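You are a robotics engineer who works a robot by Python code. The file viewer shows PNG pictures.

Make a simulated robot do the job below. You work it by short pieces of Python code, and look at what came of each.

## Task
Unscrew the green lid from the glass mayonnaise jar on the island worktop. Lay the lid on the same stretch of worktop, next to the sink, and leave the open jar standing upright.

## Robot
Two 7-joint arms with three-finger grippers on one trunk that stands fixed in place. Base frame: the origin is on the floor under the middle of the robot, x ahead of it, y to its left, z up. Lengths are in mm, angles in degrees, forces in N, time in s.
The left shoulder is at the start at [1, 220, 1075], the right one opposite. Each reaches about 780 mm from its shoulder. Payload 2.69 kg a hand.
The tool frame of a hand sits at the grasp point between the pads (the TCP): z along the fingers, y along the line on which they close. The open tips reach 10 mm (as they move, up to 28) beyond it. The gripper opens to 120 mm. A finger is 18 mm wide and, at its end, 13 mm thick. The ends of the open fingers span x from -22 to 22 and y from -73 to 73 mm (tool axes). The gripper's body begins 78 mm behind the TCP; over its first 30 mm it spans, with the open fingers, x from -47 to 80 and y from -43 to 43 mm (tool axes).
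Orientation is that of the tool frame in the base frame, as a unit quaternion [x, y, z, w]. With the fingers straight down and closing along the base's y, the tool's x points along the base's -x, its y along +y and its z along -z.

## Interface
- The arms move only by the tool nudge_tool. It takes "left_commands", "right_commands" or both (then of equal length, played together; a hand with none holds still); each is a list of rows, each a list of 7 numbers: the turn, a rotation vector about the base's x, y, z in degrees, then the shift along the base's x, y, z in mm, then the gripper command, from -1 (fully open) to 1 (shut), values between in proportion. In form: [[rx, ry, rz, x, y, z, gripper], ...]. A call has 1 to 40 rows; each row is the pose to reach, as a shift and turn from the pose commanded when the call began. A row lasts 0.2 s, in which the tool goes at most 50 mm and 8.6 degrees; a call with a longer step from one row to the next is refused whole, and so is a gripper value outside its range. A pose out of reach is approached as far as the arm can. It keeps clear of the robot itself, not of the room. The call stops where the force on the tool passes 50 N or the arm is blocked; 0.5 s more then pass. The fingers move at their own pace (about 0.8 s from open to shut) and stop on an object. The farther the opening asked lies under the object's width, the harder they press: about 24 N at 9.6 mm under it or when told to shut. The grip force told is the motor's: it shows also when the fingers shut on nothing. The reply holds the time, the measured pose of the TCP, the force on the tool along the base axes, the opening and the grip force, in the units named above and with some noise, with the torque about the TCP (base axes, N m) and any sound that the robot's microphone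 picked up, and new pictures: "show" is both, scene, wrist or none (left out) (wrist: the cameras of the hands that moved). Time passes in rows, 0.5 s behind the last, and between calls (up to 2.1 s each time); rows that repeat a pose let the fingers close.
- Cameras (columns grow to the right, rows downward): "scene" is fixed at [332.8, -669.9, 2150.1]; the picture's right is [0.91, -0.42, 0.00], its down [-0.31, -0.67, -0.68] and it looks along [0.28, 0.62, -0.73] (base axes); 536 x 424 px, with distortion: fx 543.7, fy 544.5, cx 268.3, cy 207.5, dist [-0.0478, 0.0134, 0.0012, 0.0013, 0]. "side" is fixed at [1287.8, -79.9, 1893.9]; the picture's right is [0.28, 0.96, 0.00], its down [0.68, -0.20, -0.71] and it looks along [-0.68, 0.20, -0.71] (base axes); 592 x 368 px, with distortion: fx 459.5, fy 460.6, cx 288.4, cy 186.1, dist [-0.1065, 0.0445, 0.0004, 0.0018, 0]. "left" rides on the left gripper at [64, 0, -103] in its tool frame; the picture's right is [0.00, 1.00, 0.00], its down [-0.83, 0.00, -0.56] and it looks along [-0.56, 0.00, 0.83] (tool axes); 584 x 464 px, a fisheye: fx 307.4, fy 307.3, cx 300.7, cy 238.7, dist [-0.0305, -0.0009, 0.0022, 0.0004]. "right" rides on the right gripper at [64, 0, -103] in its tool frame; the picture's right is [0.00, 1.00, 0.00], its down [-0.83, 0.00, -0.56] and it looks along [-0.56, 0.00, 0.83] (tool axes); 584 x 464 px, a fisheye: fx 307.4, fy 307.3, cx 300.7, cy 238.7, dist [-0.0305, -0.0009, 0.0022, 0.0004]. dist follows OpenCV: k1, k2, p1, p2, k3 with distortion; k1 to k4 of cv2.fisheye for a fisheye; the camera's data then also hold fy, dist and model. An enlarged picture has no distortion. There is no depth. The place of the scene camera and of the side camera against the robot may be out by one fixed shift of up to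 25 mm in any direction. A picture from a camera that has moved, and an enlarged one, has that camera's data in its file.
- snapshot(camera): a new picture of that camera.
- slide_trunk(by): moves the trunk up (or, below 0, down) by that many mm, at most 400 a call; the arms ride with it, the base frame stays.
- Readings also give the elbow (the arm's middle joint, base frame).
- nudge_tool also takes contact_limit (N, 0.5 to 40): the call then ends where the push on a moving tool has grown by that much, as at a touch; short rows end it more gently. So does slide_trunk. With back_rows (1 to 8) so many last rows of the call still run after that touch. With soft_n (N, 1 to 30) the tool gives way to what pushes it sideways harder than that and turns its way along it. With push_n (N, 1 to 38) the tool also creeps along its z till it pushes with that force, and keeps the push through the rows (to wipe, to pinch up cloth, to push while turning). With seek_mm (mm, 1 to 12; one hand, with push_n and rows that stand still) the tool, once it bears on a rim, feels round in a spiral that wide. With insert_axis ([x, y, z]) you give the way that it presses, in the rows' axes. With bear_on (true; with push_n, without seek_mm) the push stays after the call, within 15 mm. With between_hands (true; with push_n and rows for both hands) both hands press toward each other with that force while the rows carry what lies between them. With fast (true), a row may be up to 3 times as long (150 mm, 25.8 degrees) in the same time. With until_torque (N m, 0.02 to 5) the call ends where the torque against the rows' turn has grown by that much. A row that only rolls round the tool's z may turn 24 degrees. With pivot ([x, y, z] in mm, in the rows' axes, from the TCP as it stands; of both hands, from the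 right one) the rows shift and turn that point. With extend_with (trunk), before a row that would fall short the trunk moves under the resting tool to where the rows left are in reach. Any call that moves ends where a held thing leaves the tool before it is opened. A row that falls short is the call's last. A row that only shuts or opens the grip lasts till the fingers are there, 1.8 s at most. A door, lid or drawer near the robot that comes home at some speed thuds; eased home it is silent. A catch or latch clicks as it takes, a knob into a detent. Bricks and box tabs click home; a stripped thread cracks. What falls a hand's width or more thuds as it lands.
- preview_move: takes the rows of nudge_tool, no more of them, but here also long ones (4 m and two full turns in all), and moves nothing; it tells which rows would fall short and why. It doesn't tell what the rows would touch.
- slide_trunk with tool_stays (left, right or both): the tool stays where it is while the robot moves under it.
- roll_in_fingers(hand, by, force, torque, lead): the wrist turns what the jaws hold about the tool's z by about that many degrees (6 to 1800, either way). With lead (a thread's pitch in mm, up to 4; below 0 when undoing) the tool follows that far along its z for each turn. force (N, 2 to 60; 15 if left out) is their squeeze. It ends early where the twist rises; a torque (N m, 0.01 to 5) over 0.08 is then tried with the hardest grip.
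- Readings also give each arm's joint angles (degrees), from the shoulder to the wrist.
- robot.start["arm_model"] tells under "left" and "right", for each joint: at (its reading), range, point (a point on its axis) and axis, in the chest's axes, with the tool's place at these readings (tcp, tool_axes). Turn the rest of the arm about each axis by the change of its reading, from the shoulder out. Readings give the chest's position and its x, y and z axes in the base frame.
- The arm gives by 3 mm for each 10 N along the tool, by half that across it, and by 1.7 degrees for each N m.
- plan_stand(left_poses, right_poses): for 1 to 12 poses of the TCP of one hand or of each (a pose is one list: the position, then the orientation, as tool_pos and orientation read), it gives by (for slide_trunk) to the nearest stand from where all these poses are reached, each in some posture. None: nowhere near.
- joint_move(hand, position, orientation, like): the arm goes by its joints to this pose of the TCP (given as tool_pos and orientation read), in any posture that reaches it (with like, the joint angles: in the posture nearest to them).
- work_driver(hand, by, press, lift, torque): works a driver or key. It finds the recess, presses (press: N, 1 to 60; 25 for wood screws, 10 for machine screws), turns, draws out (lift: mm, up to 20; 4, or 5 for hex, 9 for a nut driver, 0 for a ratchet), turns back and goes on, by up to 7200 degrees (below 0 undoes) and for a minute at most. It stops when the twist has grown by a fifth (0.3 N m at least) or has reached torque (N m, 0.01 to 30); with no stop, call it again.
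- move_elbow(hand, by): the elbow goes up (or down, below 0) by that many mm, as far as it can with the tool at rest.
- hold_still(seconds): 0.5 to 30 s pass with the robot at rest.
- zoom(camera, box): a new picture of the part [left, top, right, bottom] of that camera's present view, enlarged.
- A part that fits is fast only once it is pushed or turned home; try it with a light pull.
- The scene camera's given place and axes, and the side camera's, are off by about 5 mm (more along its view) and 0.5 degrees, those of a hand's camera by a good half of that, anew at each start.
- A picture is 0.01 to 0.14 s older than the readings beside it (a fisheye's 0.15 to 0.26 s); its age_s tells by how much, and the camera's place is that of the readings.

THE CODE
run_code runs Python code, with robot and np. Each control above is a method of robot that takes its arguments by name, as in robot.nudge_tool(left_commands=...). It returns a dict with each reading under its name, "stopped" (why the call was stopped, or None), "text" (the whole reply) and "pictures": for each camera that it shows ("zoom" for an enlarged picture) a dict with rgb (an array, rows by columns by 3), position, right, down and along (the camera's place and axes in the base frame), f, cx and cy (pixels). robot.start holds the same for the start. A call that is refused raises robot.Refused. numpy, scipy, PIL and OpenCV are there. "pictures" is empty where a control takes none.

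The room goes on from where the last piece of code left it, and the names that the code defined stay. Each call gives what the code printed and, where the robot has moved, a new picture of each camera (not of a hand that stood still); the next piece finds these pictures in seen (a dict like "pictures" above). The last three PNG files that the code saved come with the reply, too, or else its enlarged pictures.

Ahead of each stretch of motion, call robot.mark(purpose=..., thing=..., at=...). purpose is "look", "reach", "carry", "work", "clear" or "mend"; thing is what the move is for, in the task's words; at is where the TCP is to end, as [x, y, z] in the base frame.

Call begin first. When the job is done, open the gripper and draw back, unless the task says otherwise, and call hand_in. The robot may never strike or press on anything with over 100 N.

Request:
begin()

```text
The code runs in /workdir/runs/start0.
time_s: 0.0
left_tool_pos: [304.9, 268.8, 1219.7]
left_orientation: [0.0, 1.0, 0.0, -0.001]
left_wrist_force: [0.2, 0.5, -0.5]
left_moment: [0.0, 0.0, 0.0]
left_grip_width: 119.9
left_gripper_force: 0.1
left_joint angles: [169.6, 35.7, 50.4, 75.7, -40.3, -114.9, 30.7]
left_elbow: [92.2, 373.8, 1308.6]
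right_tool_pos: [280.1, -28.3, 1220.1]
right_orientation: [0.0, 1.0, 0.0, 0.0]
right_wrist_force: [-0.3, 0.6, -0.1]
right_moment: [-0.06, -0.03, 0.02]
right_grip_width: 120.2
right_gripper_force: 0.0
right_joint angles: [158.9, 8.2, 74.0, 67.3, -31.2, -109.1, 60.6]
right_elbow: [145.1, -238.2, 1327.1]
trunk travel left (down, up): [-438.0, 0.0]
chest position: [-18.7, -0.3, 1077.9]
chest axes: [[0.9924, 0.0, -0.1234], [0.0, 1.0, 0.0], [0.1234, 0.0, 0.9924]]
at 0 s; pictures: scene, right, left, side
```

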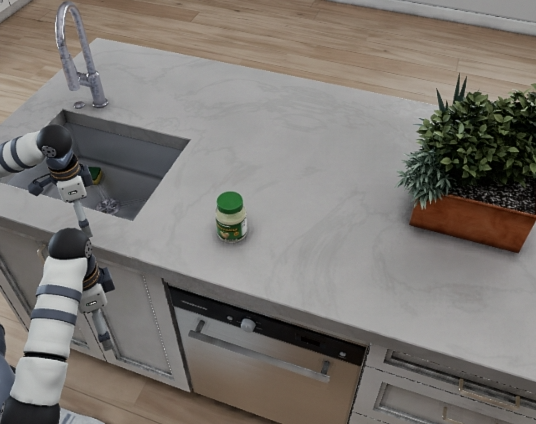

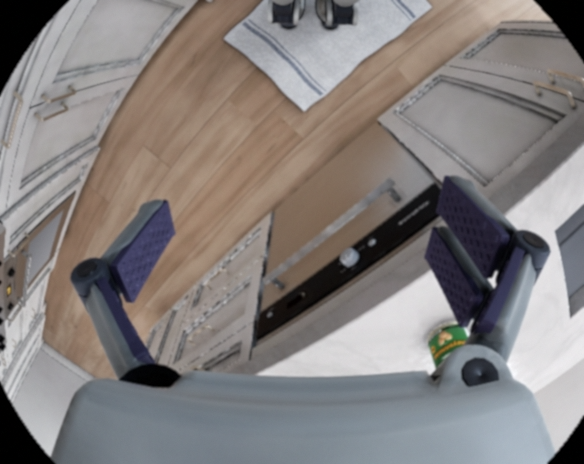

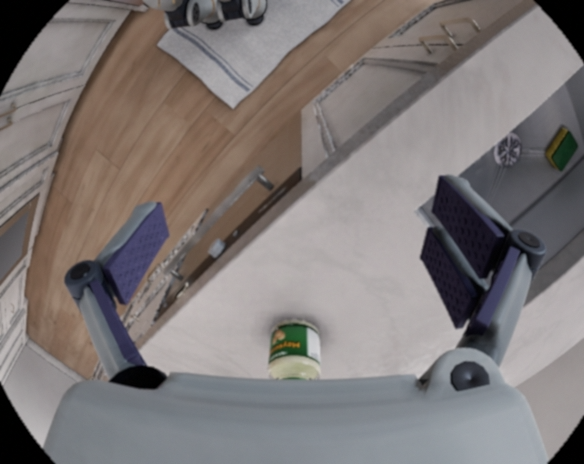

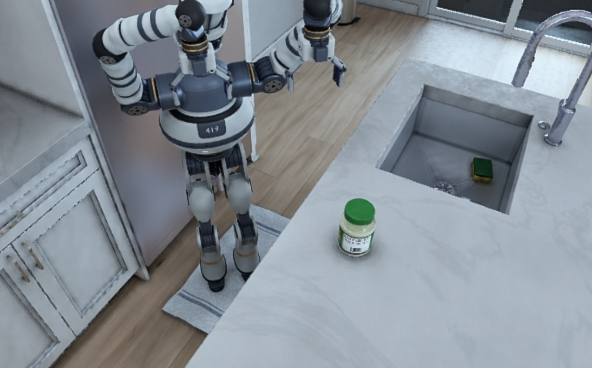

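```python
import pickle, cv2
from PIL import Image
print(robot.start.keys())
for k,v in robot.start['pictures'].items():
    print(k,{a:(b if a!='rgb' else b.shape) for a,b in v.items()})
print(robot.start['arm_model'])
zs=robot.zoom('scene',[190,175,275,260])['pictures']['zoom']
zd=robot.zoom('side',[315,185,400,270])['pictures']['zoom']
for z in (zs,zd): print({a:(b if a!='rgb' else b.shape) for a,b in z.items()})
Image.fromarray(zs['rgb']).save('zs.png');Image.fromarray(zd['rgb']).save('zd.png')
```

```text
dict_keys(['stopped', 'text', 'time_s', 'left_tool_pos', 'left_orientation', 'left_wrist_force', 'left_moment', 'left_grip_width', 'left_gripper_force', 'left_joint angles', 'left_elbow', 'right_tool_pos', 'right_orientation', 'right_wrist_force', 'right_moment', 'right_grip_width', 'right_gripper_force', 'right_joint angles', 'right_elbow', 'trunk travel left (down, up)', 'chest position', 'chest axes', 'pictures', 'arm_model'])
scene {'position': array([ 332.8, -669.9, 2150.1]), 'right': array([ 0.909 , -0.4169,  0.    ]), 'down': array([-0.3058, -0.6667, -0.6797]), 'along': array([ 0.2834,  0.6179, -0.7334]), 'f': 543.7, 'cx': 268.3, 'cy': 207.5, 'fy': 544.5, 'dist': array([-0.0478,  0.0134,  0.0012,  0.0013,  0.    ]), 'model': 'radial', 'age_s': 0.103, 'rgb': (424, 536, 3)}
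right {'position': array([ 215.5,  -27.6, 1322.6]), 'right': array([-0.0027,  1.    ,  0.0022]), 'down': array([0.8307, 0.001 , 0.5567]), 'along': array([ 0.5567,  0.0033, -0.8307]), 'f': 307.4, 'cx': 300.7, 'cy': 238.7, 'fy': 307.3, 'dist': array([-0.0305, -0.0009,  0.0022,  0.0004]), 'model': 'fisheye', 'age_s': 0.176, 'rgb': (464, 584, 3)}
left {'position': array([ 241.2,  267.8, 1323.1]), 'right': array([ 4.4e-03,  1.0e+00, -1.0e-04]), 'down': array([ 0.8292, -0.0036,  0.5589]), 'along': array([ 0.5589, -0.0026, -0.8292]), 'f': 307.4, 'cx': 300.7, 'cy': 238.7, 'fy': 307.3, 'dist': array([-0.0305, -0.0009,  0.0022,  0.0004]), 'model': 'fisheye', 'age_s': 0.24, 'rgb': (464, 584, 3)}
side {'position': array([1287.8,  -79.9, 1893.9]), 'right': array([0.2804, 0.9599, 0.    ]), 'down': array([ 0.6807, -0.1988, -0.7051]), 'along': array([-0.6768,  0.1977, -0.7091]), 'f': 459.5, 'cx': 288.4, 'cy': 186.1, 'fy': 460.6, 'dist': array([-0.1065,  0.0445,  0.0004,  0.0018,  0.    ]), 'model': 'radial', 'age_s': 0.099, 'rgb': (368, 592, 3)}
{'left': {'at': [169.6, 35.72, 50.43, 75.74, -40.31, -114.87, 30.68], 'range': [[-66.0, 170.0], [-23.0, 147.0], [-147.0, 147.0], [2.0, 144.0], [-164.0, 164.0], [-115.0, 115.0], [-172.0, 172.0]], 'point': [[20.0, 154.2, 0.0], [20.0, 220.2, 0.0], [32.8, 271.2, 69.8], [82.7, 372.5, 241.8], [144.0, 353.1, 305.7], [276.0, 268.5, 399.6], [282.8, 268.5, 345.1]], 'axis': [[0.0, -1.0, 0.0], [-0.9836, 0.0, 0.1806], [-0.1466, -0.5839, -0.7985], [0.691, 0.5172, -0.5051], [-0.7222, 0.4627, -0.5142], [-0.506, -0.8602, -0.0634], [-0.1242, 0.0, 0.9923]], 'slides': [False, False, False, False, False, False, False], 'tcp': [303.3, 268.5, 180.9], 'tool_axes': [[-0.9923, -0.0003, -0.1242], [-0.0003, 1.0, 0.0], [0.1242, 0.0, -0.9923]]}, 'right': {'at': [158.91, 8.18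, 74.01, 67.28, -31.15, -109.15, 60.56], 'range': [[-66.0, 170.0], [-23.0, 147.0], [-147.0, 147.0], [2.0, 144.0], [-164.0, 164.0], [-115.0, 115.0], [-172.0, 172.0]], 'point': [[20.0, -154.2, 0.0], [20.0, -220.2, 0.0], [51.1, -232.7, 80.7], [132.4, -234.7, 269.7], [174.5, -178.1, 326.5], [251.3, -27.7, 396.5], [258.1, -27.7, 341.9]], 'axis': [[0.0, -1.0, 0.0], [0.933, 0.0, -0.3598], [0.3562, -0.1423, 0.9235], [-0.8828, 0.2727, 0.3825], [0.4201, 0.8227, 0.383], [0.8642, -0.4914, 0.1077], [0.1237, 0.0001, -0.9923]], 'slides': [False, False, False, False, False, False, False], 'tcp': [278.5, -27.7, 177.8], 'tool_axes': [[-0.9923, -0.0001, -0.1237], [-0.0001, 1.0, 0.0001], [0.1237, 0.0001, -0.9923]]}}
Traceback (most recent call last):
  File "code1", line 7, in <module>
    zs=robot.zoom('scene',[190,175,275,260])['pictures']['zoom']
       ~~~~~~~~~~^^^^^^^^^^^^^^^^^^^^^^^^^^^
TypeError: Robot.__getattr__.<locals>.call() takes 0 positional arguments but 2 were given
at 0 s; pictures: none, as the robot has not moved
```

```python
zs=robot.zoom(camera='scene',box=[190,175,275,260])['pictures']['zoom']
zd=robot.zoom(camera='side',box=[315,185,400,270])['pictures']['zoom']
for z in (zs,zd): print({a:(b if a!='rgb' else b.shape) for a,b in z.items()})
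Image.fromarray(zs['rgb']).save('zs.png');Image.fromarray(zd['rgb']).save('zd.png')
```

```text
{'position': array([ 332.8, -669.9, 2150.1]), 'right': array([ 0.909 , -0.4169,  0.    ]), 'down': array([-0.3058, -0.6667, -0.6797]), 'along': array([ 0.2834,  0.6179, -0.7334]), 'f': 2695.1, 'cx': 445.6, 'cy': 160.9, 'age_s': 0.103, 'rgb': (421, 536, 3)}
{'position': array([1287.8,  -79.9, 1893.9]), 'right': array([0.2804, 0.9599, 0.    ]), 'down': array([ 0.6807, -0.1988, -0.7051]), 'along': array([-0.6768,  0.1977, -0.7091]), 'f': 2004.1, 'cx': -7.5, 'cy': 4.8, 'age_s': 0.099, 'rgb': (373, 592, 3)}
at 0 s; pictures: zs.png, zd.png
```

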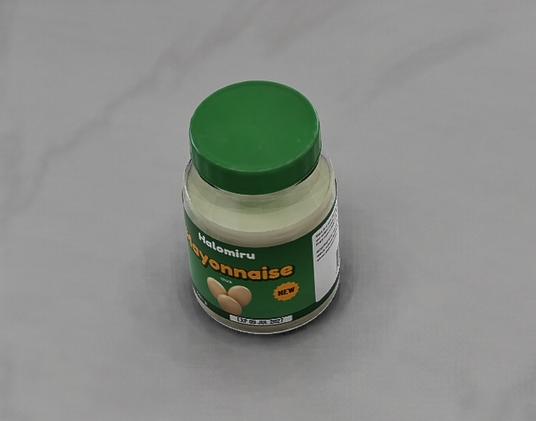

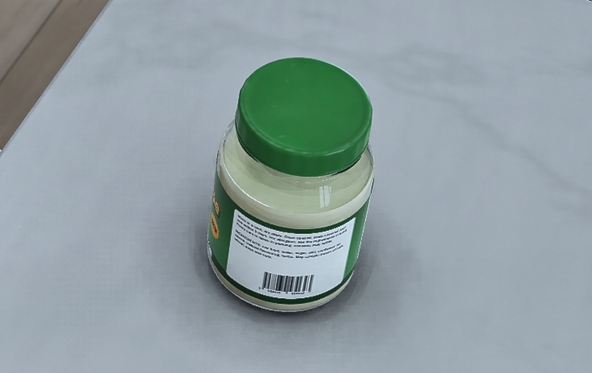

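```python
def ray(c,u,v):
    m=c.get('model')
    K=np.array([[c['f'],0,c['cx']],[0,c.get('fy',c['f']),c['cy']],[0,0,1.]])
    p=np.array([[[u,v]]],float)
    if m=='fisheye': x,y=cv2.fisheye.undistortPoints(p,K,np.array(c['dist'],float).reshape(4,1))[0,0]
    elif m=='radial': x,y=cv2.undistortPoints(p,K,np.array(c['dist'],float))[0,0]
    else: x,y=(u-c['cx'])/c['f'],(v-c['cy'])/c.get('fy',c['f'])
    d=x*np.array(c['right'])+y*np.array(c['down'])+np.array(c['along'])
    return np.array(c['position'],float),d/np.linalg.norm(d)
def proj(c,P):
    P=np.atleast_2d(P)-np.array(c['position'])
    Q=np.stack([P@c['right'],P@c['down'],P@c['along']],1)
    m=c.get('model')
    K=np.array([[c['f'],0,c['cx']],[0,c.get('fy',c['f']),c['cy']],[0,0,1.]])
    if m=='fisheye':
        r=np.hypot(Q[:,0],Q[:,1]);th=np.arctan2(r,Q[:,2]);k=c['dist']
        td=th*(1+k[0]*th**2+k[1]*th**4+k[2]*th**6+k[3]*th**8)
        return np.stack([K[0,0]*td*Q[:,0]/r+K[0,2],K[1,1]*td*Q[:,1]/r+K[1,2]],1)
    d=np.array(c['dist'],float) if m=='radial' else np.zeros(5)
    return cv2.projectPoints(Q,np.zeros(3),np.zeros(3),K,d)[0][:,0]
def tri(rs):
    A=np.zeros((3,3));b=np.zeros(3)
    for o,d in rs:
        M=np.eye(3)-np.outer(d,d);A+=M;b+=M@o
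    p=np.linalg.solve(A,b)
    return p,[float(np.linalg.norm(np.cross(p-o,d))) for o,d in rs]
def onz(c,u,v,z):
    o,d=ray(c,u,v);return o+d*(z-o[2])/d[2]
P0=robot.start['pictures']
p,e=tri([ray(zs,255,126),ray(zd,305,104)]);print(p,e)
print('lid D',130/zs['f']*((p-zs['position'])@zs['along']),134/zd['f']*((p-zd['position'])@zd['along']))
# sink corners
for a,b in [((190,139),(510,214)),((133,220),(377,168)),((62,109),(533,115))]:
    print(tri([ray(P0['scene'],*a),ray(P0['side'],*b)]))
zl=robot.zoom(camera='left',box=[250,300,340,390])['pictures']['zoom']
zr=robot.zoom(camera='right',box=[405,300,495,390])['pictures']['zoom']
Image.fromarray(zl['rgb']).save('zl.png');Image.fromarray(zr['rgb']).save('zr.png')
for z in (zl,zr): print({a:(b if a!='rgb' else b.shape) for a,b in z.items()})
```

```text
[ 654.03306912  276.42241676 1106.25809435] [0.9968709389446214, 0.9968709389446778]
lid D 69.52324012894778 70.73397882904312
(array([680.33481662, 723.94297422, 969.8732773 ]), [3.2207319763180355, 3.220731976317971])
(array([409.82608619, 447.34782563, 970.14493165]), [2.9204636932436134, 2.920463693243537])
(array([ 314.52705921, 1080.85321354,  969.91212126]), [4.2894020582523416, 4.289402058252249])
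{'position': array([ 241.2,  267.8, 1323.1]), 'right': array([ 4.4e-03,  1.0e+00, -1.0e-04]), 'down': array([ 0.8292, -0.0036,  0.5589]), 'along': array([ 0.5589, -0.0026, -0.8292]), 'f': 1693.2, 'cx': 327.0, 'cy': -342.9, 'age_s': 0.24, 'rgb': (584, 584, 3)}
{'position': array([ 215.5,  -27.6, 1322.6]), 'right': array([-0.0027,  1.    ,  0.0022]), 'down': array([0.8307, 0.001 , 0.5567]), 'along': array([ 0.5567,  0.0033, -0.8307]), 'f': 1212.6, 'cx': -436.3, 'cy': -234.0, 'age_s': 0.176, 'rgb': (584, 584, 3)}
at 0 s; pictures: zl.png, zr.png
```

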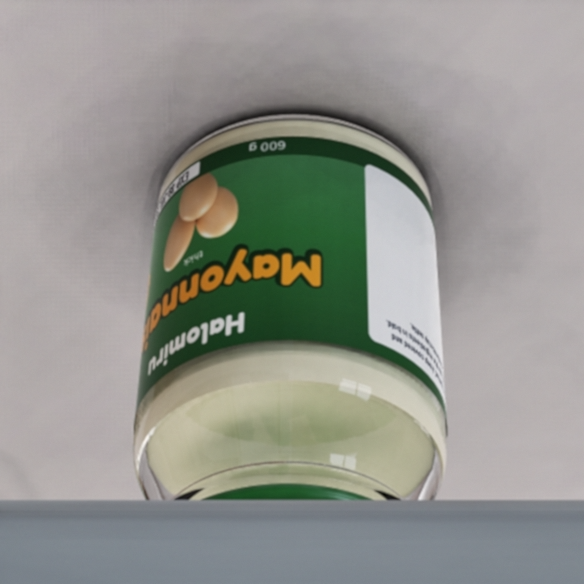

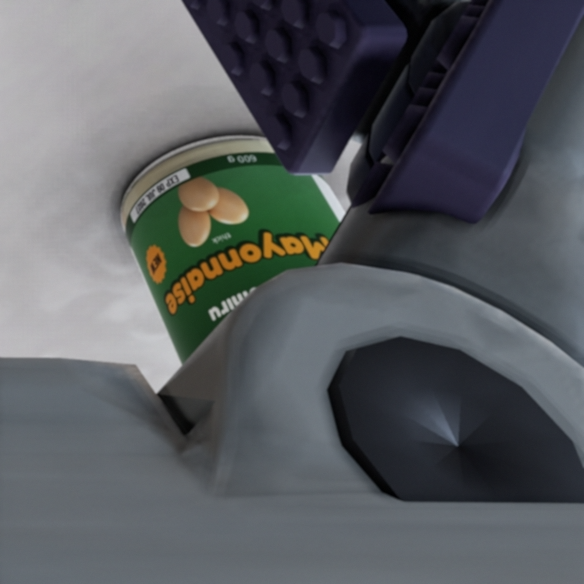

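```python
for n,a,b in [('egg',(198,193),(200,194)),('600',(267,146),(241,159)),('eggA',(217,215),(229,209)),('eggB',(177,243),(194,228)),('thick',(193,259),(221,239))]:
    print(n,tri([ray(zl,*a),ray(zr,*b)]))
# fixed camera estimate of the egg: intersect with the cylinder
def cyl(c,u,v,cen,R):
    o,d=ray(c,u,v);oo=o[:2]-cen[:2];dd=d[:2]
    a=dd@dd;b=2*oo@dd;cc=oo@oo-R*R
    t=(-b-np.sqrt(b*b-4*a*cc))/(2*a);return o+t*d
from PIL import ImageDraw
def circ(cen,R,z,n=72):
    a=np.linspace(0,2*np.pi,n);return np.stack([cen[0]+R*np.cos(a),cen[1]+R*np.sin(a),np.full(n,z)],1)
def over(c,curves,s=2):
    im=Image.fromarray(c['rgb']);im=im.resize((im.width*s,im.height*s),Image.LANCZOS);d=ImageDraw.Draw(im)
    for P in curves:
        q=(proj(c,P)+.5)*s;d.line([tuple(x) for x in q],fill=(255,0,0),width=1)
    return im
cv=[circ(p,35,1106),circ(p,35,1087),circ(p,42.5,975),circ(p,42.5,1060)]
over(zs,cv).save('a.png');over(zd,cv).save('b.png');over(zl,cv).save('c.png')
print('egg fixed',cyl(zs,229,303,p,42.5),cyl(zs,240,295,p,42.5),cyl(zs,216,287,p,42.5),cyl(zs,226,281,p,42.5))
```

```text
egg (array([ 629.40427738,  230.00505438, 1014.22247267]), [0.3488020303675179, 0.3488020303679115])
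600 (array([ 621.92165113,  249.17669186, 1003.5826773 ]), [0.7470439584515953, 0.7470439584515297])
eggA (array([ 625.74253351,  236.0171134 , 1024.18361315]), [0.5735390246960217, 0.5735390246963423])
eggB (array([ 635.95594615,  224.63056786, 1025.51305725]), [0.5755644636929922, 0.5755644636931446])
thick (array([ 630.84181695,  229.88404117, 1034.25804589]), [0.7539339916692913, 0.7539339916690397])
egg fixed [ 622.180711    248.28565643 1003.97626177] [ 627.33691408  243.3533178  1013.63461969] [ 617.56010505  254.60561378 1013.15327324] [ 621.77195461  248.75527938 1022.4685328 ]
at 0 s; pictures: a.png, b.png, c.png
```

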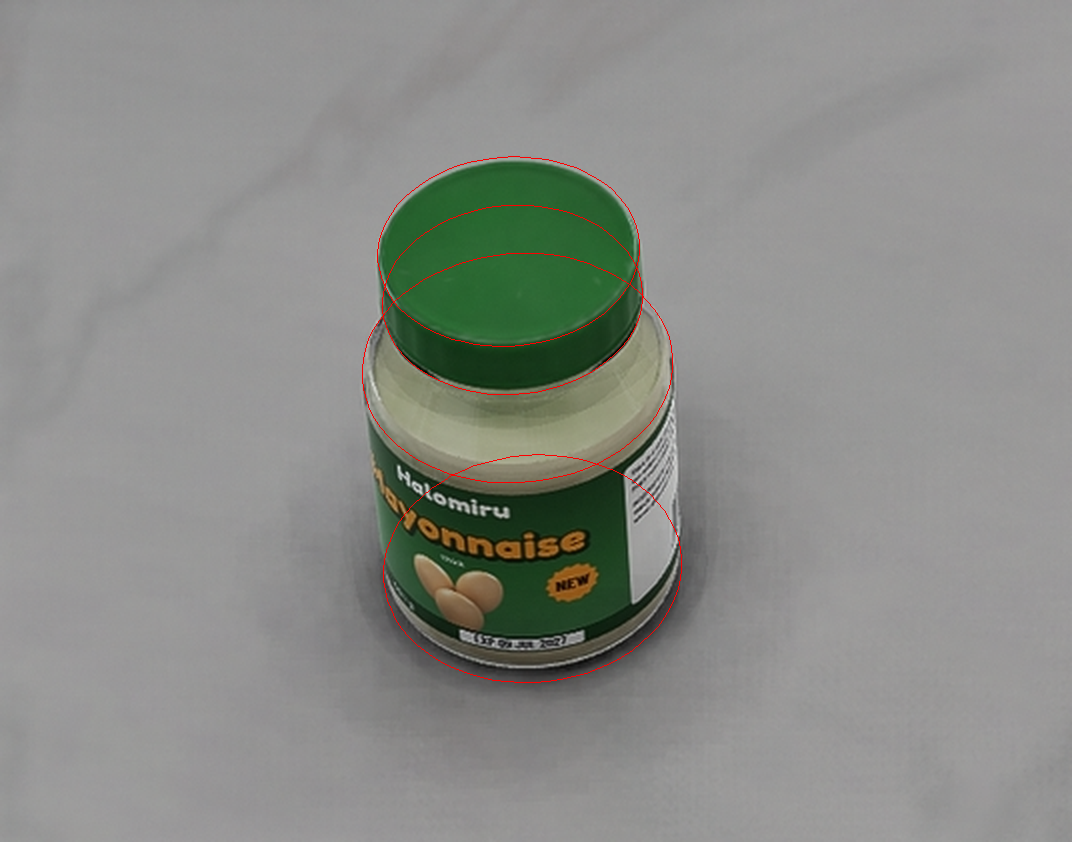

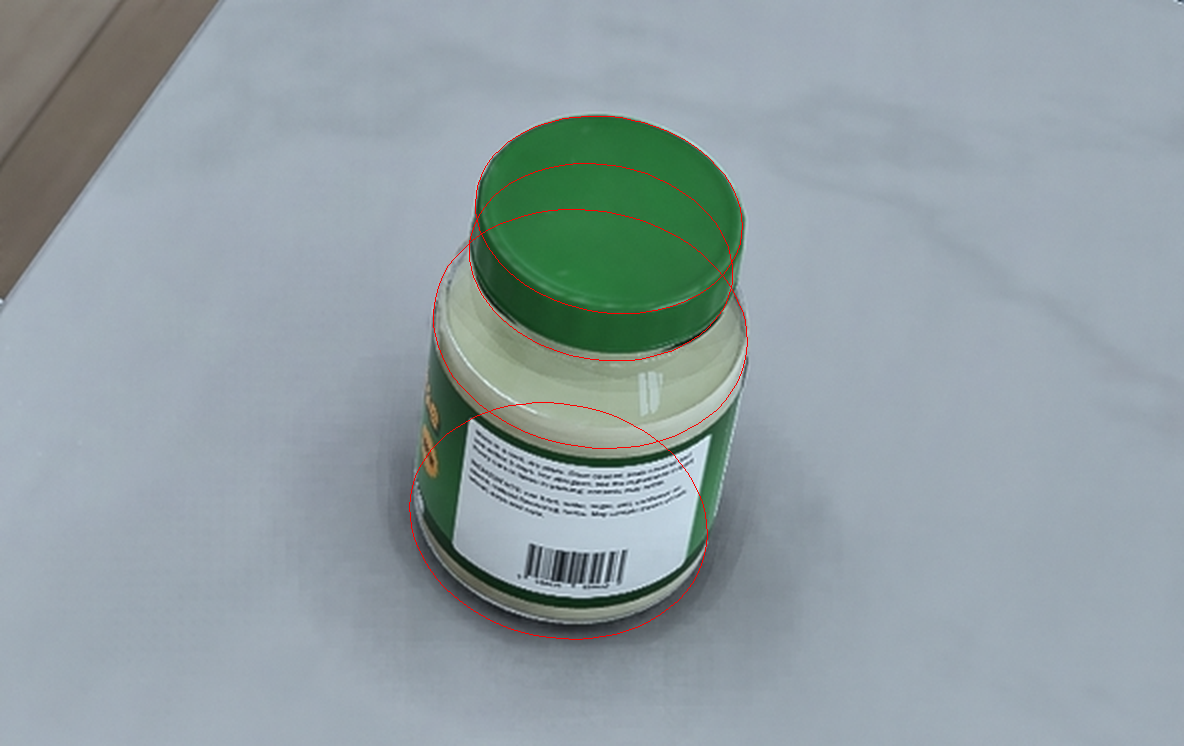

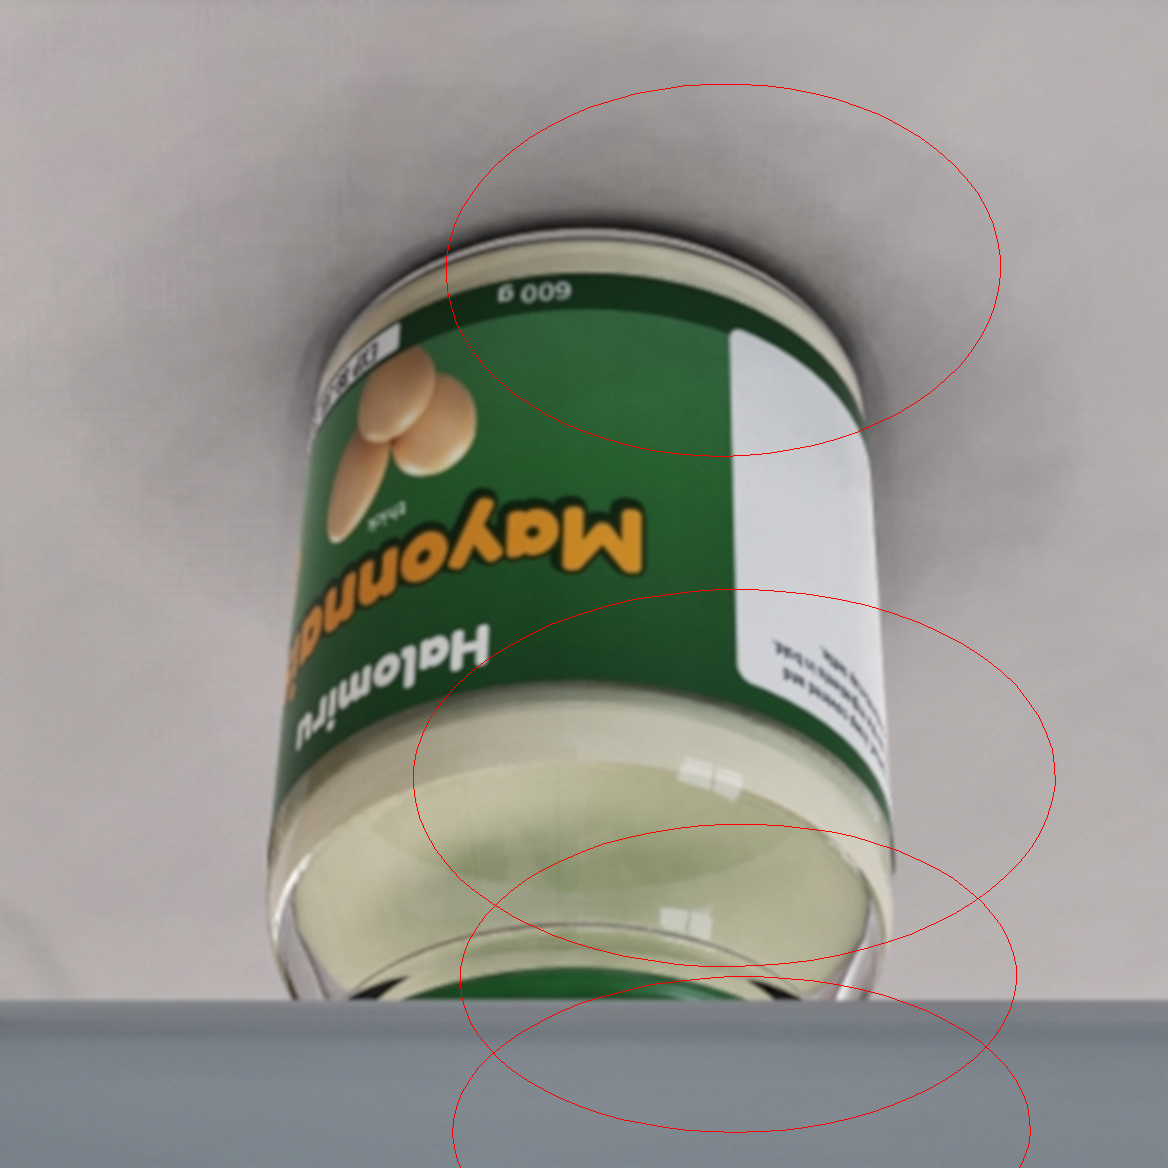

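```python
from scipy.spatial.transform import Rotation as Rot
def frame(z,xhint):
    z=np.array(z,float);z/=np.linalg.norm(z);x=np.array(xhint,float);x=x-z*(x@z);x/=np.linalg.norm(x)
    return Rot.from_matrix(np.stack([x,np.cross(z,x),z],1))
def side(az,pitch=0,camup=True):
    a=np.radians(az);t=np.radians(pitch)
    return frame([np.cos(a)*np.cos(t),np.sin(a)*np.cos(t),-np.sin(t)],[0,0,1 if camup else -1])
def down(yaw):
    return Rot.from_euler('z',yaw,degrees=True)*Rot.from_quat([0,1,0,0])
def pose(p,R): return [float(x) for x in p]+[float(x) for x in R.as_quat()]
J=np.array([662,257.])
def ps(**k):
    try:
        r=robot.plan_stand(**k);return r['text']
    except robot.Refused as e: return 'REF '+str(e)
print('L top',ps(left_poses=[pose([*J,1108],down(0))]))
print('R top',ps(right_poses=[pose([*J,1108],down(0))]))
print('L side',ps(left_poses=[pose([*J,1040],side(0))]))
print('R side',ps(right_poses=[pose([*J,1040],side(37))]))
print('R side15',ps(right_poses=[pose([*J,1040],side(37,15))]))
for x,y in [(600,250),(550,250),(500,250),(450,250),(450,100),(400,100),(400,0),(350,0)]:
  for z in (1110,1160):
    print(x,y,z,'L top',ps(left_poses=[pose([x,y,z],down(0))]),'| R top',ps(right_poses=[pose([x,y,z],down(0))]))
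# worktop edge
sh=np.array([8,-19,11.])
for uv in [(0,214),(165,270),(370,335),(535,383)]: print(onz(P0['scene'],*uv,975)+sh)
for uv in [(409,58),(290,215),(185,367)]: print(onz(P0['side'],*uv,975)+sh)
```

```text
L top by: None
R top by: None
L side by: 0.0
R side by: None
R side15 by: None
600 250 1110 L top by: None | R top by: None
600 250 1160 L top by: None | R top by: None
550 250 1110 L top by: None | R top by: None
550 250 1160 L top by: None | R top by: None
500 250 1110 L top by: None | R top by: None
500 250 1160 L top by: None | R top by: None
450 250 1110 L top by: 0.0 | R top by: None
450 250 1160 L top by: None | R top by: None
450 100 1110 L top by: 0.0 | R top by: None
450 100 1160 L top by: None | R top by: None
400 100 1110 L top by: 0.0 | R top by: None
400 100 1160 L top by: 0.0 | R top by: None
400 0 1110 L top by: 0.0 | R top by: 0.0
400 0 1160 L top by: None | R top by: None
350 0 1110 L top by: None | R top by: 0.0
350 0 1160 L top by: None | R top by: 0.0
[ 63.91680654 608.36968675 986.        ]
[449.42492906 209.75949727 986.        ]
[ 843.56209658 -184.66064367  986.        ]
[1122.1360338  -450.93613761  986.        ]
[-135.0387245   818.20828493  986.        ]
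[523.57965064 131.09353985 986.        ]
[ 862.0127943  -194.43291504  986.        ]
at 0 s; pictures: scene, side
```

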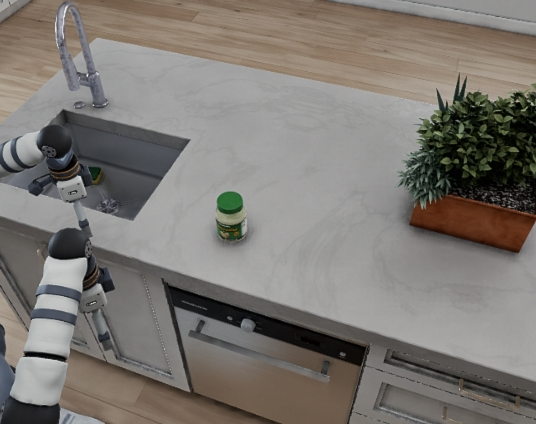

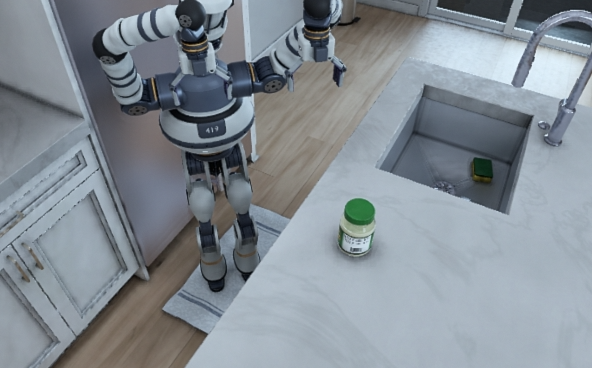

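```python
for hand,sy in (('right',-220),('left',220)):
  for x,y in [(470,260),(490,270),(470,320),(500,340),(530,370),(480,380)]:
    az=np.degrees(np.arctan2(y-sy,x))
    out=[]
    for tilt in (0,15,25,35,45,55):
        out.append(ps(**{hand+'_poses':[pose([x,y,1005],side(az,90-tilt) if tilt else down(az+180))]}).replace('by: ',''))
    print(hand,x,y,out)
r=robot.preview_move(right_commands=[[0,0,0,190,290,-215,-1]]);print(r['text'])
r=robot.preview_move(left_commands=[[0,0,0,357,-12,-110,-1]]);print(r['text'])
```

```text
right 470 260 ['None', 'None', 'None', 'None', '0.0', '-100.0']
right 490 270 ['None', 'None', 'None', 'None', 'None', '-100.0']
right 470 320 ['None', 'None', 'None', 'None', 'None', 'None']
right 500 340 ['None', 'None', 'None', 'None', 'None', 'None']
right 530 370 ['None', 'None', 'None', 'None', 'None', 'None']
right 480 380 ['None', 'None', 'None', 'None', 'None', 'None']
left 470 260 ['0.0', '0.0', '0.0', '0.0', '0.0', '0.0']
left 490 270 ['0.0', '0.0', '0.0', '0.0', '0.0', '0.0']
left 470 320 ['0.0', '0.0', '0.0', '0.0', '0.0', '0.0']
left 500 340 ['0.0', '0.0', '0.0', '0.0', '0.0', '0.0']
left 530 370 ['None', '0.0', '0.0', '0.0', '0.0', '0.0']
left 480 380 ['0.0', '0.0', '0.0', '0.0', '0.0', '0.0']
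right hand would fall short: row 1 (row 1: the arm would meet the robot's body; short by 232.0 mm and 0.0 degrees; no clear posture reaches the last pose from here; with extend_with the robot looks for a place from which the rows are in reach)
left hand would fall short: row 1 (row 1: joint 6 at its end (1 is at the shoulder); short by 207.0 mm and 0.0 degrees; no clear posture reaches the last pose from here; with extend_with the robot looks for a place from which the rows are in reach)
at 0 s; pictures: scene, side
```

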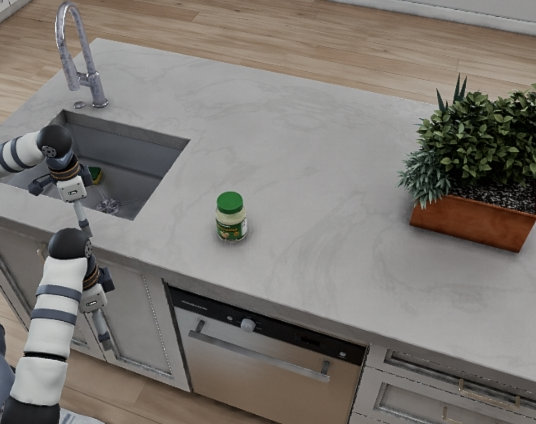

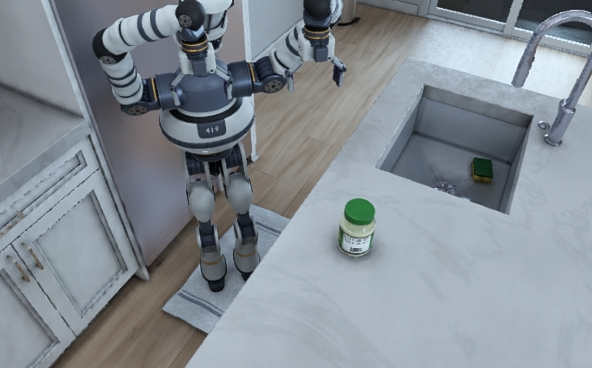

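```python
from scipy.optimize import least_squares
AM=robot.start['arm_model']
CP=np.array(robot.start['chest position']);CA=np.array(robot.start['chest axes']).T
def fk(h,q,cp=None,ca=None):
    cp=CP if cp is None else cp;ca=CA if ca is None else ca
    m=AM[h];R=np.eye(3);t=np.zeros(3);pts=[]
    for i in range(7):
        a=np.array(m['axis'][i]);a=a/np.linalg.norm(a);pt=np.array(m['point'][i])
        pts.append(R@pt+t)
        Ri=Rot.from_rotvec(a*np.radians(q[i]-m['at'][i])).as_matrix()
        t=R@(pt-Ri@pt)+t;R=R@Ri
    tcp=R@np.array(m['tcp'])+t;Rt=R@np.array(m['tool_axes']).T
    return cp+ca@tcp,Rot.from_matrix(ca@Rt),np.array([cp+ca@x for x in pts])
print(fk('left',AM['left']['at'])[0],fk('left',AM['left']['at'])[2].round(0))
def ik(h,p,R,q0,elb=None,w=0.02):
    lo,hi=np.array(AM[h]['range']).T
    def f(q):
        a,b,pts=fk(h,q);e=[a-p,np.degrees((b*R.inv()).as_rotvec())*3,(q-q0)*(w if elb is None else 1e-3)]
        if elb is not None:e.append([(pts[3][2]-elb)*.05])
        return np.concatenate(e)
    s=least_squares(f,np.clip(q0,lo+.1,hi-.1),bounds=(lo,hi))
    return s.x,np.linalg.norm(s.fun[:6]),fk(h,s.x)[2]
for az in (0,15,-15):
  for e in (1000,1080,1160):
    for j5 in (-90,0,90):
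        q,er,pts=ik('left',np.array([662,257,1048.]),side(az,5),np.array([60,40,0,70,j5,0,0.]),e)
        if er<2: print(az,e,q.round(0),pts[3].round(0),pts[5].round(0))
R0=Rot.from_quat(robot.start['left_orientation']);p0=np.array(robot.start['left_tool_pos'])
def rows_to(pc,Rc,way,g):
    return [[*np.degrees((R*Rc.inv()).as_rotvec()),*(np.array(p)-pc),g] for p,R in way]
for sgn in (1,-1):
    way=[]
    for s in np.linspace(0,1,25)[1:]:
        R=Rot.from_euler('y',-85*s,degrees=True)*R0*Rot.from_euler('z',sgn*180*s,degrees=True)
        way.append((p0+(np.array([540,257,1075])-p0)*s,R))
    print(sgn,robot.preview_move(left_commands=[[float(x) for x in r] for r in rows_to(p0,R0,way,-1)])['text'])
    q=np.array(AM['left']['at'])
    for i,(pp,R) in enumerate(way):
        q,er,pts=ik('left',pp,R,q)
        if i%4==3: print(q.round(0),round(er,1),pts[3].round(0))
```

```text
[ 304.61798  268.2     1219.99794] [[1.000e+00 1.540e+02 1.075e+03]
 [1.000e+00 2.200e+02 1.075e+03]
 [2.200e+01 2.710e+02 1.143e+03]
 [9.300e+01 3.720e+02 1.308e+03]
 [1.620e+02 3.530e+02 1.364e+03]
 [3.050e+02 2.680e+02 1.440e+03]
 [3.050e+02 2.680e+02 1.385e+03]]
0 1000 [ 74.  42. 123.  88.   8.  43.  60.] [ 221.  397. 1000.] [ 442.  257. 1067.]
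0 1080 [99. 47. 86. 88.  6. 41. 89.] [ 222.  412. 1080.] [ 442.  257. 1067.]
0 1160 [122.  39.  49.  88.   1.  40. 120.] [ 225.  388. 1160.] [ 442.  257. 1067.]
15 1000 [ 120.   31.   51.   86. -164.  -58.  -67.] [ 248.  351. 1163.] [ 451.  199. 1069.]
15 1000 [ 77.  34. 120.  86.  -4.  62.  69.] [ 245.  363. 1000.] [ 450.  200. 1067.]
15 1080 [ 121.   30.   49.   86. -164.  -58.  -65.] [ 247.  349. 1166.] [ 450.  199. 1068.]
15 1080 [99. 38. 86. 86.  6. 62. 91.] [ 247.  378. 1080.] [ 450.  200. 1067.]
15 1160 [ 122.   30.   48.   86. -164.  -58.  -63.] [ 247.  346. 1170.] [ 450.  200. 1067.]
15 1160 [120.  32.  52.  86.  15.  59. 113.] [ 247.  353. 1160.] [ 450.  200. 1067.]
-15 1000 [  72.   46.  128.   83. -142.  -25. -149.] [ 208.  413. 1000.] [ 450.  314. 1067.]
-15 1000 [113.  49.  63.  82. 164. -17. -59.] [ 208.  422. 1120.] [ 450.  315. 1066.]
-15 1000 [113.  49.  63.  82. 164. -17. -59.] [ 208.  422. 1120.] [ 450.  315. 1066.]
-15 1080 [  95.   51.   92.   83. -164.  -17. -107.] [ 205.  429. 1068.] [ 450.  314. 1067.]
-15 1080 [114.  48.  62.  83. 164. -17. -58.] [ 208.  421. 1123.] [ 450.  314. 1067.]
-15 1080 [114.  48.  62.  83. 164. -17. -58.] [ 208.  421. 1123.] [ 450.  314. 1067.]
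-15 1160 [  96.   51.   90.   82. -164.  -17. -106.] [ 206.  429. 1072.] [ 450.  314. 1069.]
-15 1160 [124.  43.  44.  83. 149. -21. -31.] [ 212.  404. 1160.] [ 450.  314. 1067.]
-15 1160 [124.  43.  44.  83. 149. -21. -31.] [ 212.  404. 1160.] [ 450.  314. 1067.]
1 left hand would fall short: row 24 (row 24: joint 5 at its end (1 is at the shoulder); short by 8.0 mm and 5.0 degrees; another posture of the arm reaches the last pose; with extend_with the robot looks for a place from which the rows are in reach)
[ 168.   43.   57.   87.  -52. -102.    6.] 0.0 [  92.  402. 1286.]
[165.  50.  60. 100. -66. -88. -17.] 0.0 [  91.  428. 1261.]
[162.  56.  59. 112. -83. -75. -39.] 0.0 [  92.  448. 1235.]
[ 157.   60.   55.  121. -106.  -62.  -56.] 0.0 [  98.  460. 1212.]
[ 150.   60.   49.  125. -138.  -54.  -65.] 0.0 [ 115.  461. 1195.]
[  60.   54.  141.  121. -164.  -63. -125.] 6.1 [162. 446. 983.]
-1 left hand would fall short: row 18, 19, 20, 21, 22, 23, 24 (row 18: joint 3, 7 at its end (1 is at the shoulder); short by 11.0 mm and 9.0 degrees; another posture of the arm reaches the last pose; with extend_with the robot looks for a place from which the rows are in reach)
[ 170.   42.   53.   87.  -50. -100.   65.] 0.0 [  86.  398. 1292.]
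[170.  48.  53. 100. -62. -85. 101.] 0.0 [  80.  422. 1272.]
[170.  53.  49. 112. -78. -69. 140.] 0.0 [  76.  439. 1254.]
[  97.   59.  128.  121. -119.  -92.  172.] 0.1 [ 170.  458. 1094.]
[  74.   56.  147.  113. -124.  -75.  172.] 58.3 [ 172.  453. 1030.]
[  53.   64.  147.  102. -100.  -20.  172.] 91.2 [119. 475. 995.]
at 0 s; pictures: scene, side
```

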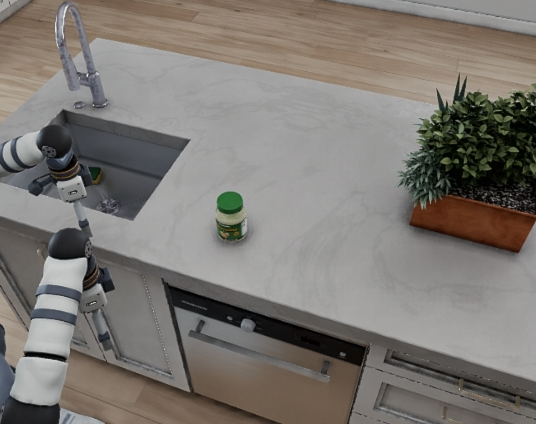

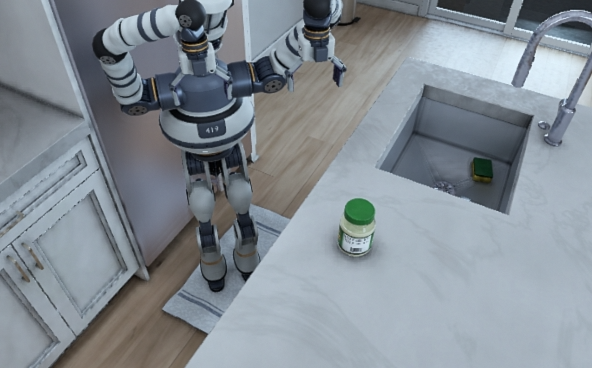

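```python
np.set_printoptions(suppress=True,linewidth=160)
def fl(rows): return [[float(x) for x in r] for r in rows]
G=np.array([662,257,1048.])
for az in (-25,-35,-45):
  for back in (0,110):
    R=side(az,5);pp=G-R.apply([0,0,back])
    for e in (1060,1120,1180):
        q,er,pts=ik('left',pp,R,np.array([110,50,70,90,-30,-30,110.]),e)
        print(az,back,e,q.round(0),round(er,1),pts[3].round(0),pts[5].round(0))
for H,az in (([390,20,1050],-50),([390,20,1050],-65),([370,0,1050],-70)):
    for e in (1000,1060,1120):
        q,er,pts=ik('left',np.array(H,float),side(az,5),np.array([110,50,70,90,-30,-30,110.]),e)
        print('hold',H,az,e,q.round(0),round(er,1),pts[3].round(0),pts[5].round(0))
    for z in (1115,1180):
        q,er,pts=ik('right',np.array([H[0],H[1],z],float),down(0),np.array(AM['right']['at']))
        print('   right',z,q.round(0),round(er,1),pts[3].round(0))
```

```text
-25 0 1060 [ 92.  51.  97.  75. -79.  -7. 165.] 0.0 [ 205.  429. 1060.] [ 463.  350. 1067.]
-25 0 1120 [113.  49.  61.  75.  82.  -8.  22.] 0.0 [ 208.  422. 1120.] [ 463.  350. 1067.]
-25 0 1180 [129.  37.  28.  75. 102. -26.  24.] 0.0 [ 220.  384. 1180.] [ 463.  350. 1067.]
-25 110 1060 [ 85.  73. 104. 100.  77.   9.  10.] 0.0 [ 111.  491. 1060.] [ 364.  396. 1077.]
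-25 110 1120 [127.  70.  53. 100. -72.   5. 170.] 0.0 [ 113.  487. 1120.] [ 364.  396. 1077.]
-25 110 1180 [133.  69.  46. 101. -72.   8. 172.] 1.0 [ 114.  484. 1131.] [ 363.  395. 1077.]
-35 0 1060 [ 92.  49.  98.  63. -23. -22. 108.] 0.0 [ 214.  420. 1060.] [ 482.  383. 1067.]
-35 0 1120 [113.  45.  57.  63.  38. -24.  68.] 0.0 [ 218.  411. 1120.] [ 482.  383. 1067.]
-35 0 1180 [127.  29.  14.  63.  87. -43.  51.] 0.0 [ 238.  356. 1180.] [ 482.  383. 1067.]
-35 110 1060 [ 87.  70. 104.  85. -27. -23. 113.] 0.0 [ 125.  484. 1060.] [ 392.  446. 1077.]
-35 110 1120 [124.  67.  54.  85.  24. -22.  75.] 0.0 [ 128.  480. 1120.] [ 392.  446. 1077.]
-35 110 1180 [142.  55.  20.  85.  63. -33.  49.] 0.0 [ 143.  454. 1180.] [ 392.  446. 1077.]
-45 0 1060 [ 92.  41. 101.  44. -18. -44.  99.] 0.0 [ 237.  392. 1060.] [ 507.  412. 1067.]
-45 0 1120 [112.  36.  44.  44.  43. -48.  74.] 0.0 [ 244.  377. 1120.] [ 507.  412. 1067.]
-45 0 1180 [119.  20.  -7.  44.  95. -66.  66.] 0.2 [ 266.  321. 1149.] [ 506.  412. 1067.]
-45 110 1060 [ 89.  62. 104.  64. -18. -45. 101.] 0.0 [ 161.  465. 1060.] [ 429.  490. 1077.]
-45 110 1120 [118.  59.  54.  64.  22. -46.  79.] 0.0 [ 164.  459. 1120.] [ 429.  490. 1077.]
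-45 110 1180 [133.  44.  10.  64.  64. -59.  61.] 0.0 [ 190.  417. 1180.] [ 429.  490. 1077.]
hold [390, 20, 1050] -50 1000 [ 70.  54. 118. 139.  26.  37.  55.] 0.0 [ 179.  440. 1000.] [ 249.  188. 1069.]
hold [390, 20, 1050] -50 1060 [ 91.  57.  95. 139.  11.  32.  78.] 0.0 [ 181.  450. 1060.] [ 249.  188. 1069.]
hold [390, 20, 1050] -50 1120 [114.  56.  70. 139.  -7.  32. 103.] 0.0 [ 182.  445. 1120.] [ 249.  188. 1069.]
   right 1115 [142.  -4.  67.  53. -40. -99.  52.] 0.0 [ 214. -175. 1271.]
   right 1180 [ 144.  -17.   50.   22.  -25. -115.   38.] 0.4 [ 198. -113. 1263.]
hold [390, 20, 1050] -65 1000 [ 68.  56. 122. 128.  77.  21.   5.] 0.0 [ 169.  447. 1000.] [ 297.  219. 1069.]
hold [390, 20, 1050] -65 1060 [ 91.  60.  96. 128.  64.   8.  24.] 0.0 [ 171.  458. 1060.] [ 297.  219. 1069.]
hold [390, 20, 1050] -65 1120 [115.  58.  68. 128. -61.   7. 155.] 0.0 [ 172.  453. 1120.] [ 297.  219. 1069.]
   right 1115 [142.  -4.  67.  53. -40. -99.  52.] 0.0 [ 214. -175. 1271.]
   right 1180 [ 144.  -17.   50.   22.  -25. -115.   38.] 0.4 [ 198. -113. 1263.]
hold [370, 0, 1050] -70 1000 [ 70.  54. 120. 129.  83.  21.  -1.] 0.0 [ 178.  440. 1000.] [ 295.  206. 1069.]
hold [370, 0, 1050] -70 1060 [ 91.  58.  95. 129.  81.   7.   7.] 0.0 [ 180.  451. 1060.] [ 295.  206. 1069.]
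hold [370, 0, 1050] -70 1120 [113.  56.  70. 129. -79.   6. 172.] 0.1 [ 181.  447. 1118.] [ 295.  206. 1069.]
   right 1115 [145.   3.  68.  65. -40. -96.  56.] 0.0 [ 205. -208. 1285.]
   right 1180 [ 147.   -4.   69.   45.  -38. -110.   49.] 0.0 [ 195. -174. 1289.]
at 0 s; pictures: none, as the robot has not moved
```

```python
def ease(n,k=0.25):
    # trapezoid speed profile, n rows
    t=(np.arange(n)+.5)/n;v=np.minimum(1,np.minimum(t,1-t)/k+0.15);s=np.cumsum(v);return s/s[-1]
def slerp(Ra,Rb,s): return Rot.from_rotvec((Rb*Ra.inv()).as_rotvec()*s)*Ra
def steps(rows):
    a=np.vstack([np.zeros(7),np.array(rows)])
    dr=[np.degrees((Rot.from_rotvec(np.radians(a[i+1,:3]))*Rot.from_rotvec(np.radians(a[i,:3])).inv()).magnitude()) for i in range(len(rows))]
    return round(max(dr),1),round(np.linalg.norm(np.diff(a[:,3:6],axis=0),axis=1).max(),1)
AZ=-40;PT=5
RG=side(AZ,PT);G=np.array([662,257,1047.])
pre=G-RG.apply([0,0,115])+[0,0,10]
print(pre,np.degrees((RG*R0.inv()).magnitude()))
way=[(p0+(pre-p0)*s+np.array([0,0,25])*np.sin(np.pi*s),slerp(R0,RG,s)) for s in ease(24)]
rows=fl(rows_to(p0,R0,way,-1));print(steps(rows))
print(robot.preview_move(left_commands=rows)['text'])
q=np.array(AM['left']['at'])
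for i,(pp,R) in enumerate(way):
    q,er,pts=ik('left',pp,R,q)
    if i%3==2: print(q.round(0),round(er,1),pts[3].round(0),pts[5].round(0),pp.round(0))
ext=way+[(G,RG),(G+[0,0,30],RG),(np.array([520,130,1075.]),side(-65,PT)),(np.array([370,0,1050.]),side(-90,PT))]
print(robot.preview_move(left_commands=fl(rows_to(p0,R0,ext,-1)))['text'])
```

```text
[ 574.24011754  330.63928501 1067.02291042] 150.7614800195099
(np.float64(7.7), np.float64(18.0))
every row is in reach
[ 166.   36.   49.   70.  -37. -115.   34.] 0.0 [ 107.  374. 1300.] [ 329.  296. 1434.] [ 321.  273. 1215.]
[ 159.   37.   47.   58.  -30. -113.   41.] 0.0 [ 134.  380. 1281.] [ 370.  357. 1411.] [ 357.  281. 1204.]
[ 151.   40.   46.   49.  -20. -108.   52.] 0.0 [ 157.  393. 1253.] [ 400.  420. 1367.] [ 398.  290. 1189.]
[144.  46.  46.  48. -11. -98.  63.] 0.0 [ 163.  415. 1222.] [ 413.  468. 1308.] [ 440.  300. 1168.]
[140.  53.  45.  55.  -4. -82.  73.] 0.0 [ 154.  441. 1192.] [ 414.  495. 1239.] [ 481.  309. 1142.]
[136.  60.  45.  65.   4. -61.  79.] 0.0 [ 142.  461. 1163.] [ 409.  499. 1168.] [ 522.  319. 1111.]
[129.  63.  47.  73.  15. -43.  80.] 0.0 [ 137.  471. 1139.] [ 406.  484. 1110.] [ 558.  327. 1081.]
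[125.  64.  51.  76.  22. -34.  79.] 0.0 [ 139.  473. 1128.] [ 406.  472. 1086.] [ 574.  331. 1067.]
every row is in reach
at 0 s; pictures: scene, side
```

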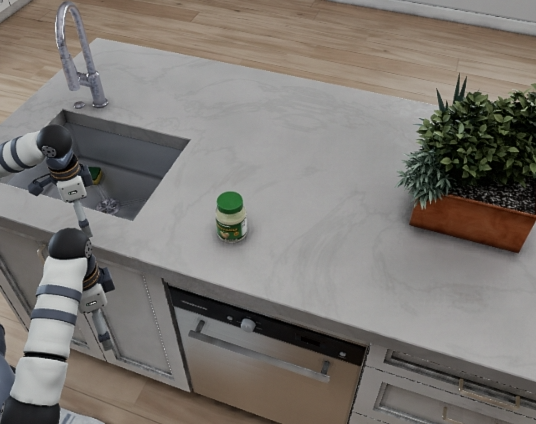

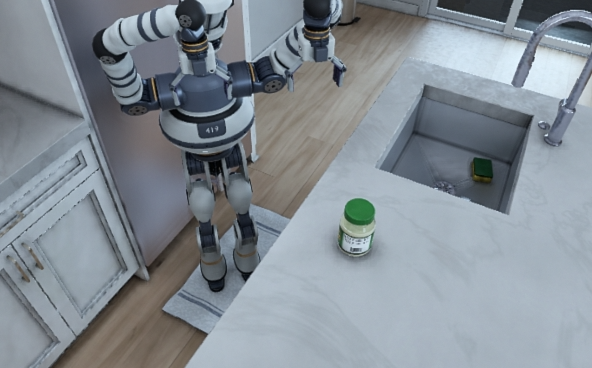

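```python
robot.mark(purpose='reach',thing='mayonnaise jar',at=[float(x) for x in G])
r=robot.nudge_tool(left_commands=rows,show='both');print(r['text'])
cmd={'left':(pre.copy(),RG),'right':(np.array(robot.start['right_tool_pos']),Rot.from_quat(robot.start['right_orientation']))}
```

```text
time_s: 5.1
left_tool_pos: [573.4, 329.1, 1068.1]
left_orientation: [0.694, -0.254, 0.633, 0.231]
left_wrist_force: [0.2, -0.2, 0.1]
left_moment: [-0.02, 0.01, -0.03]
left_grip_width: 119.9
left_gripper_force: 0.0
left_joint angles: [126.3, 63.9, 48.9, 75.8, 22.1, -34.5, 78.7]
left_elbow: [137.1, 471.5, 1131.7]
right_tool_pos: [280.1, -28.4, 1220.1]
right_orientation: [0.0, 1.0, 0.0, 0.0]
right_wrist_force: [-0.3, -0.5, -0.7]
right_moment: [-0.01, -0.01, 0.02]
right_grip_width: 120.2
right_gripper_force: 0.0
right_joint angles: [159.1, 8.2, 74.1, 67.3, -31.1, -109.2, 60.6]
right_elbow: [145.1, -238.2, 1327.1]
left joints allow a turn about the tool's z of: [300.0, -110.0]
trunk travel left (down, up): [-438.0, 0.0]
chest position: [-18.9, 0.3, 1077.3]
chest axes: [[0.992, 0.0, -0.1263], [0.0, 1.0, 0.0001], [0.1263, -0.0001, 0.992]]
at 5 s; pictures: scene, left, side
```

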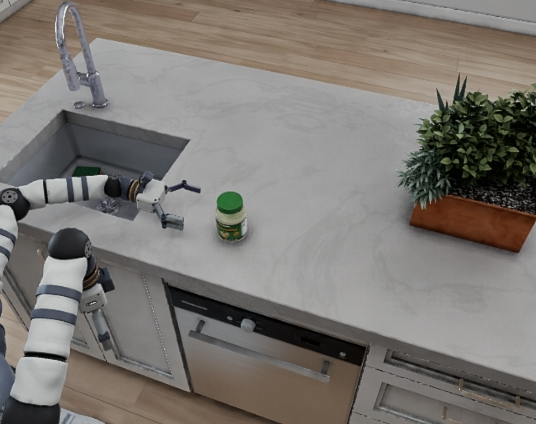

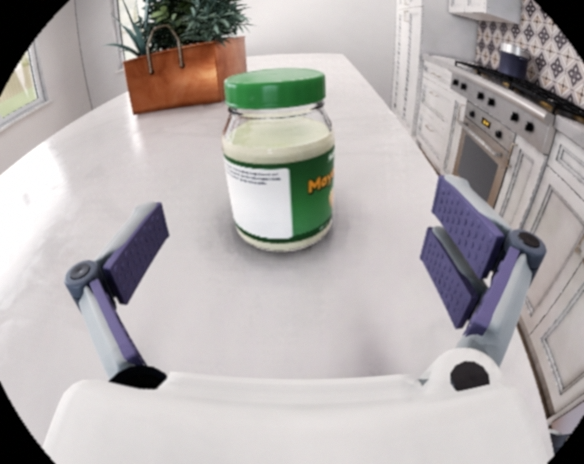

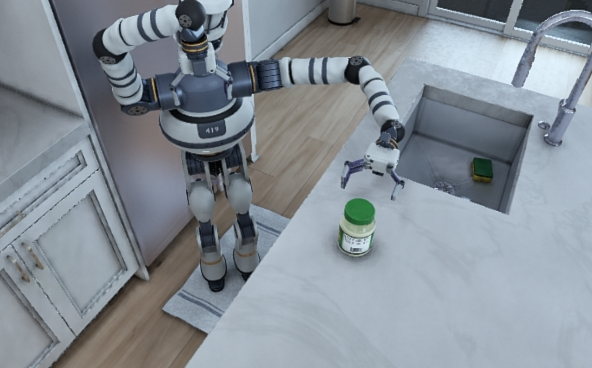

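```python
z2=robot.zoom(camera='left',box=[180,55,380,265])['pictures']['zoom']
print({a:(b if a!='rgb' else b.shape) for a,b in z2.items()})
c=np.array([662,257.])
cv=[circ(c,35,1117),circ(c,35,1100),circ(c,42.5,990),circ(c,42.5,1072)]
over(z2,cv).save('a.png')
zh=robot.zoom(camera='side',box=[325,125,425,215])['pictures']['zoom'];Image.fromarray(zh['rgb']).save('b.png')
zh2=robot.zoom(camera='scene',box=[120,165,220,245])['pictures']['zoom'];Image.fromarray(zh2['rgb']).save('c.png')
```

```text
{'position': array([ 499.6,  393.2, 1141.1]), 'right': array([-0.6472, -0.7623, -0.0049]), 'down': array([-0.4798,  0.4124, -0.7744]), 'along': array([ 0.5924, -0.4988, -0.6327]), 'f': 700.1, 'cx': 355.1, 'cy': 520.0, 'age_s': 0.255, 'rgb': (584, 584, 3)}
at 5 s; pictures: a.png, b.png, c.png
```

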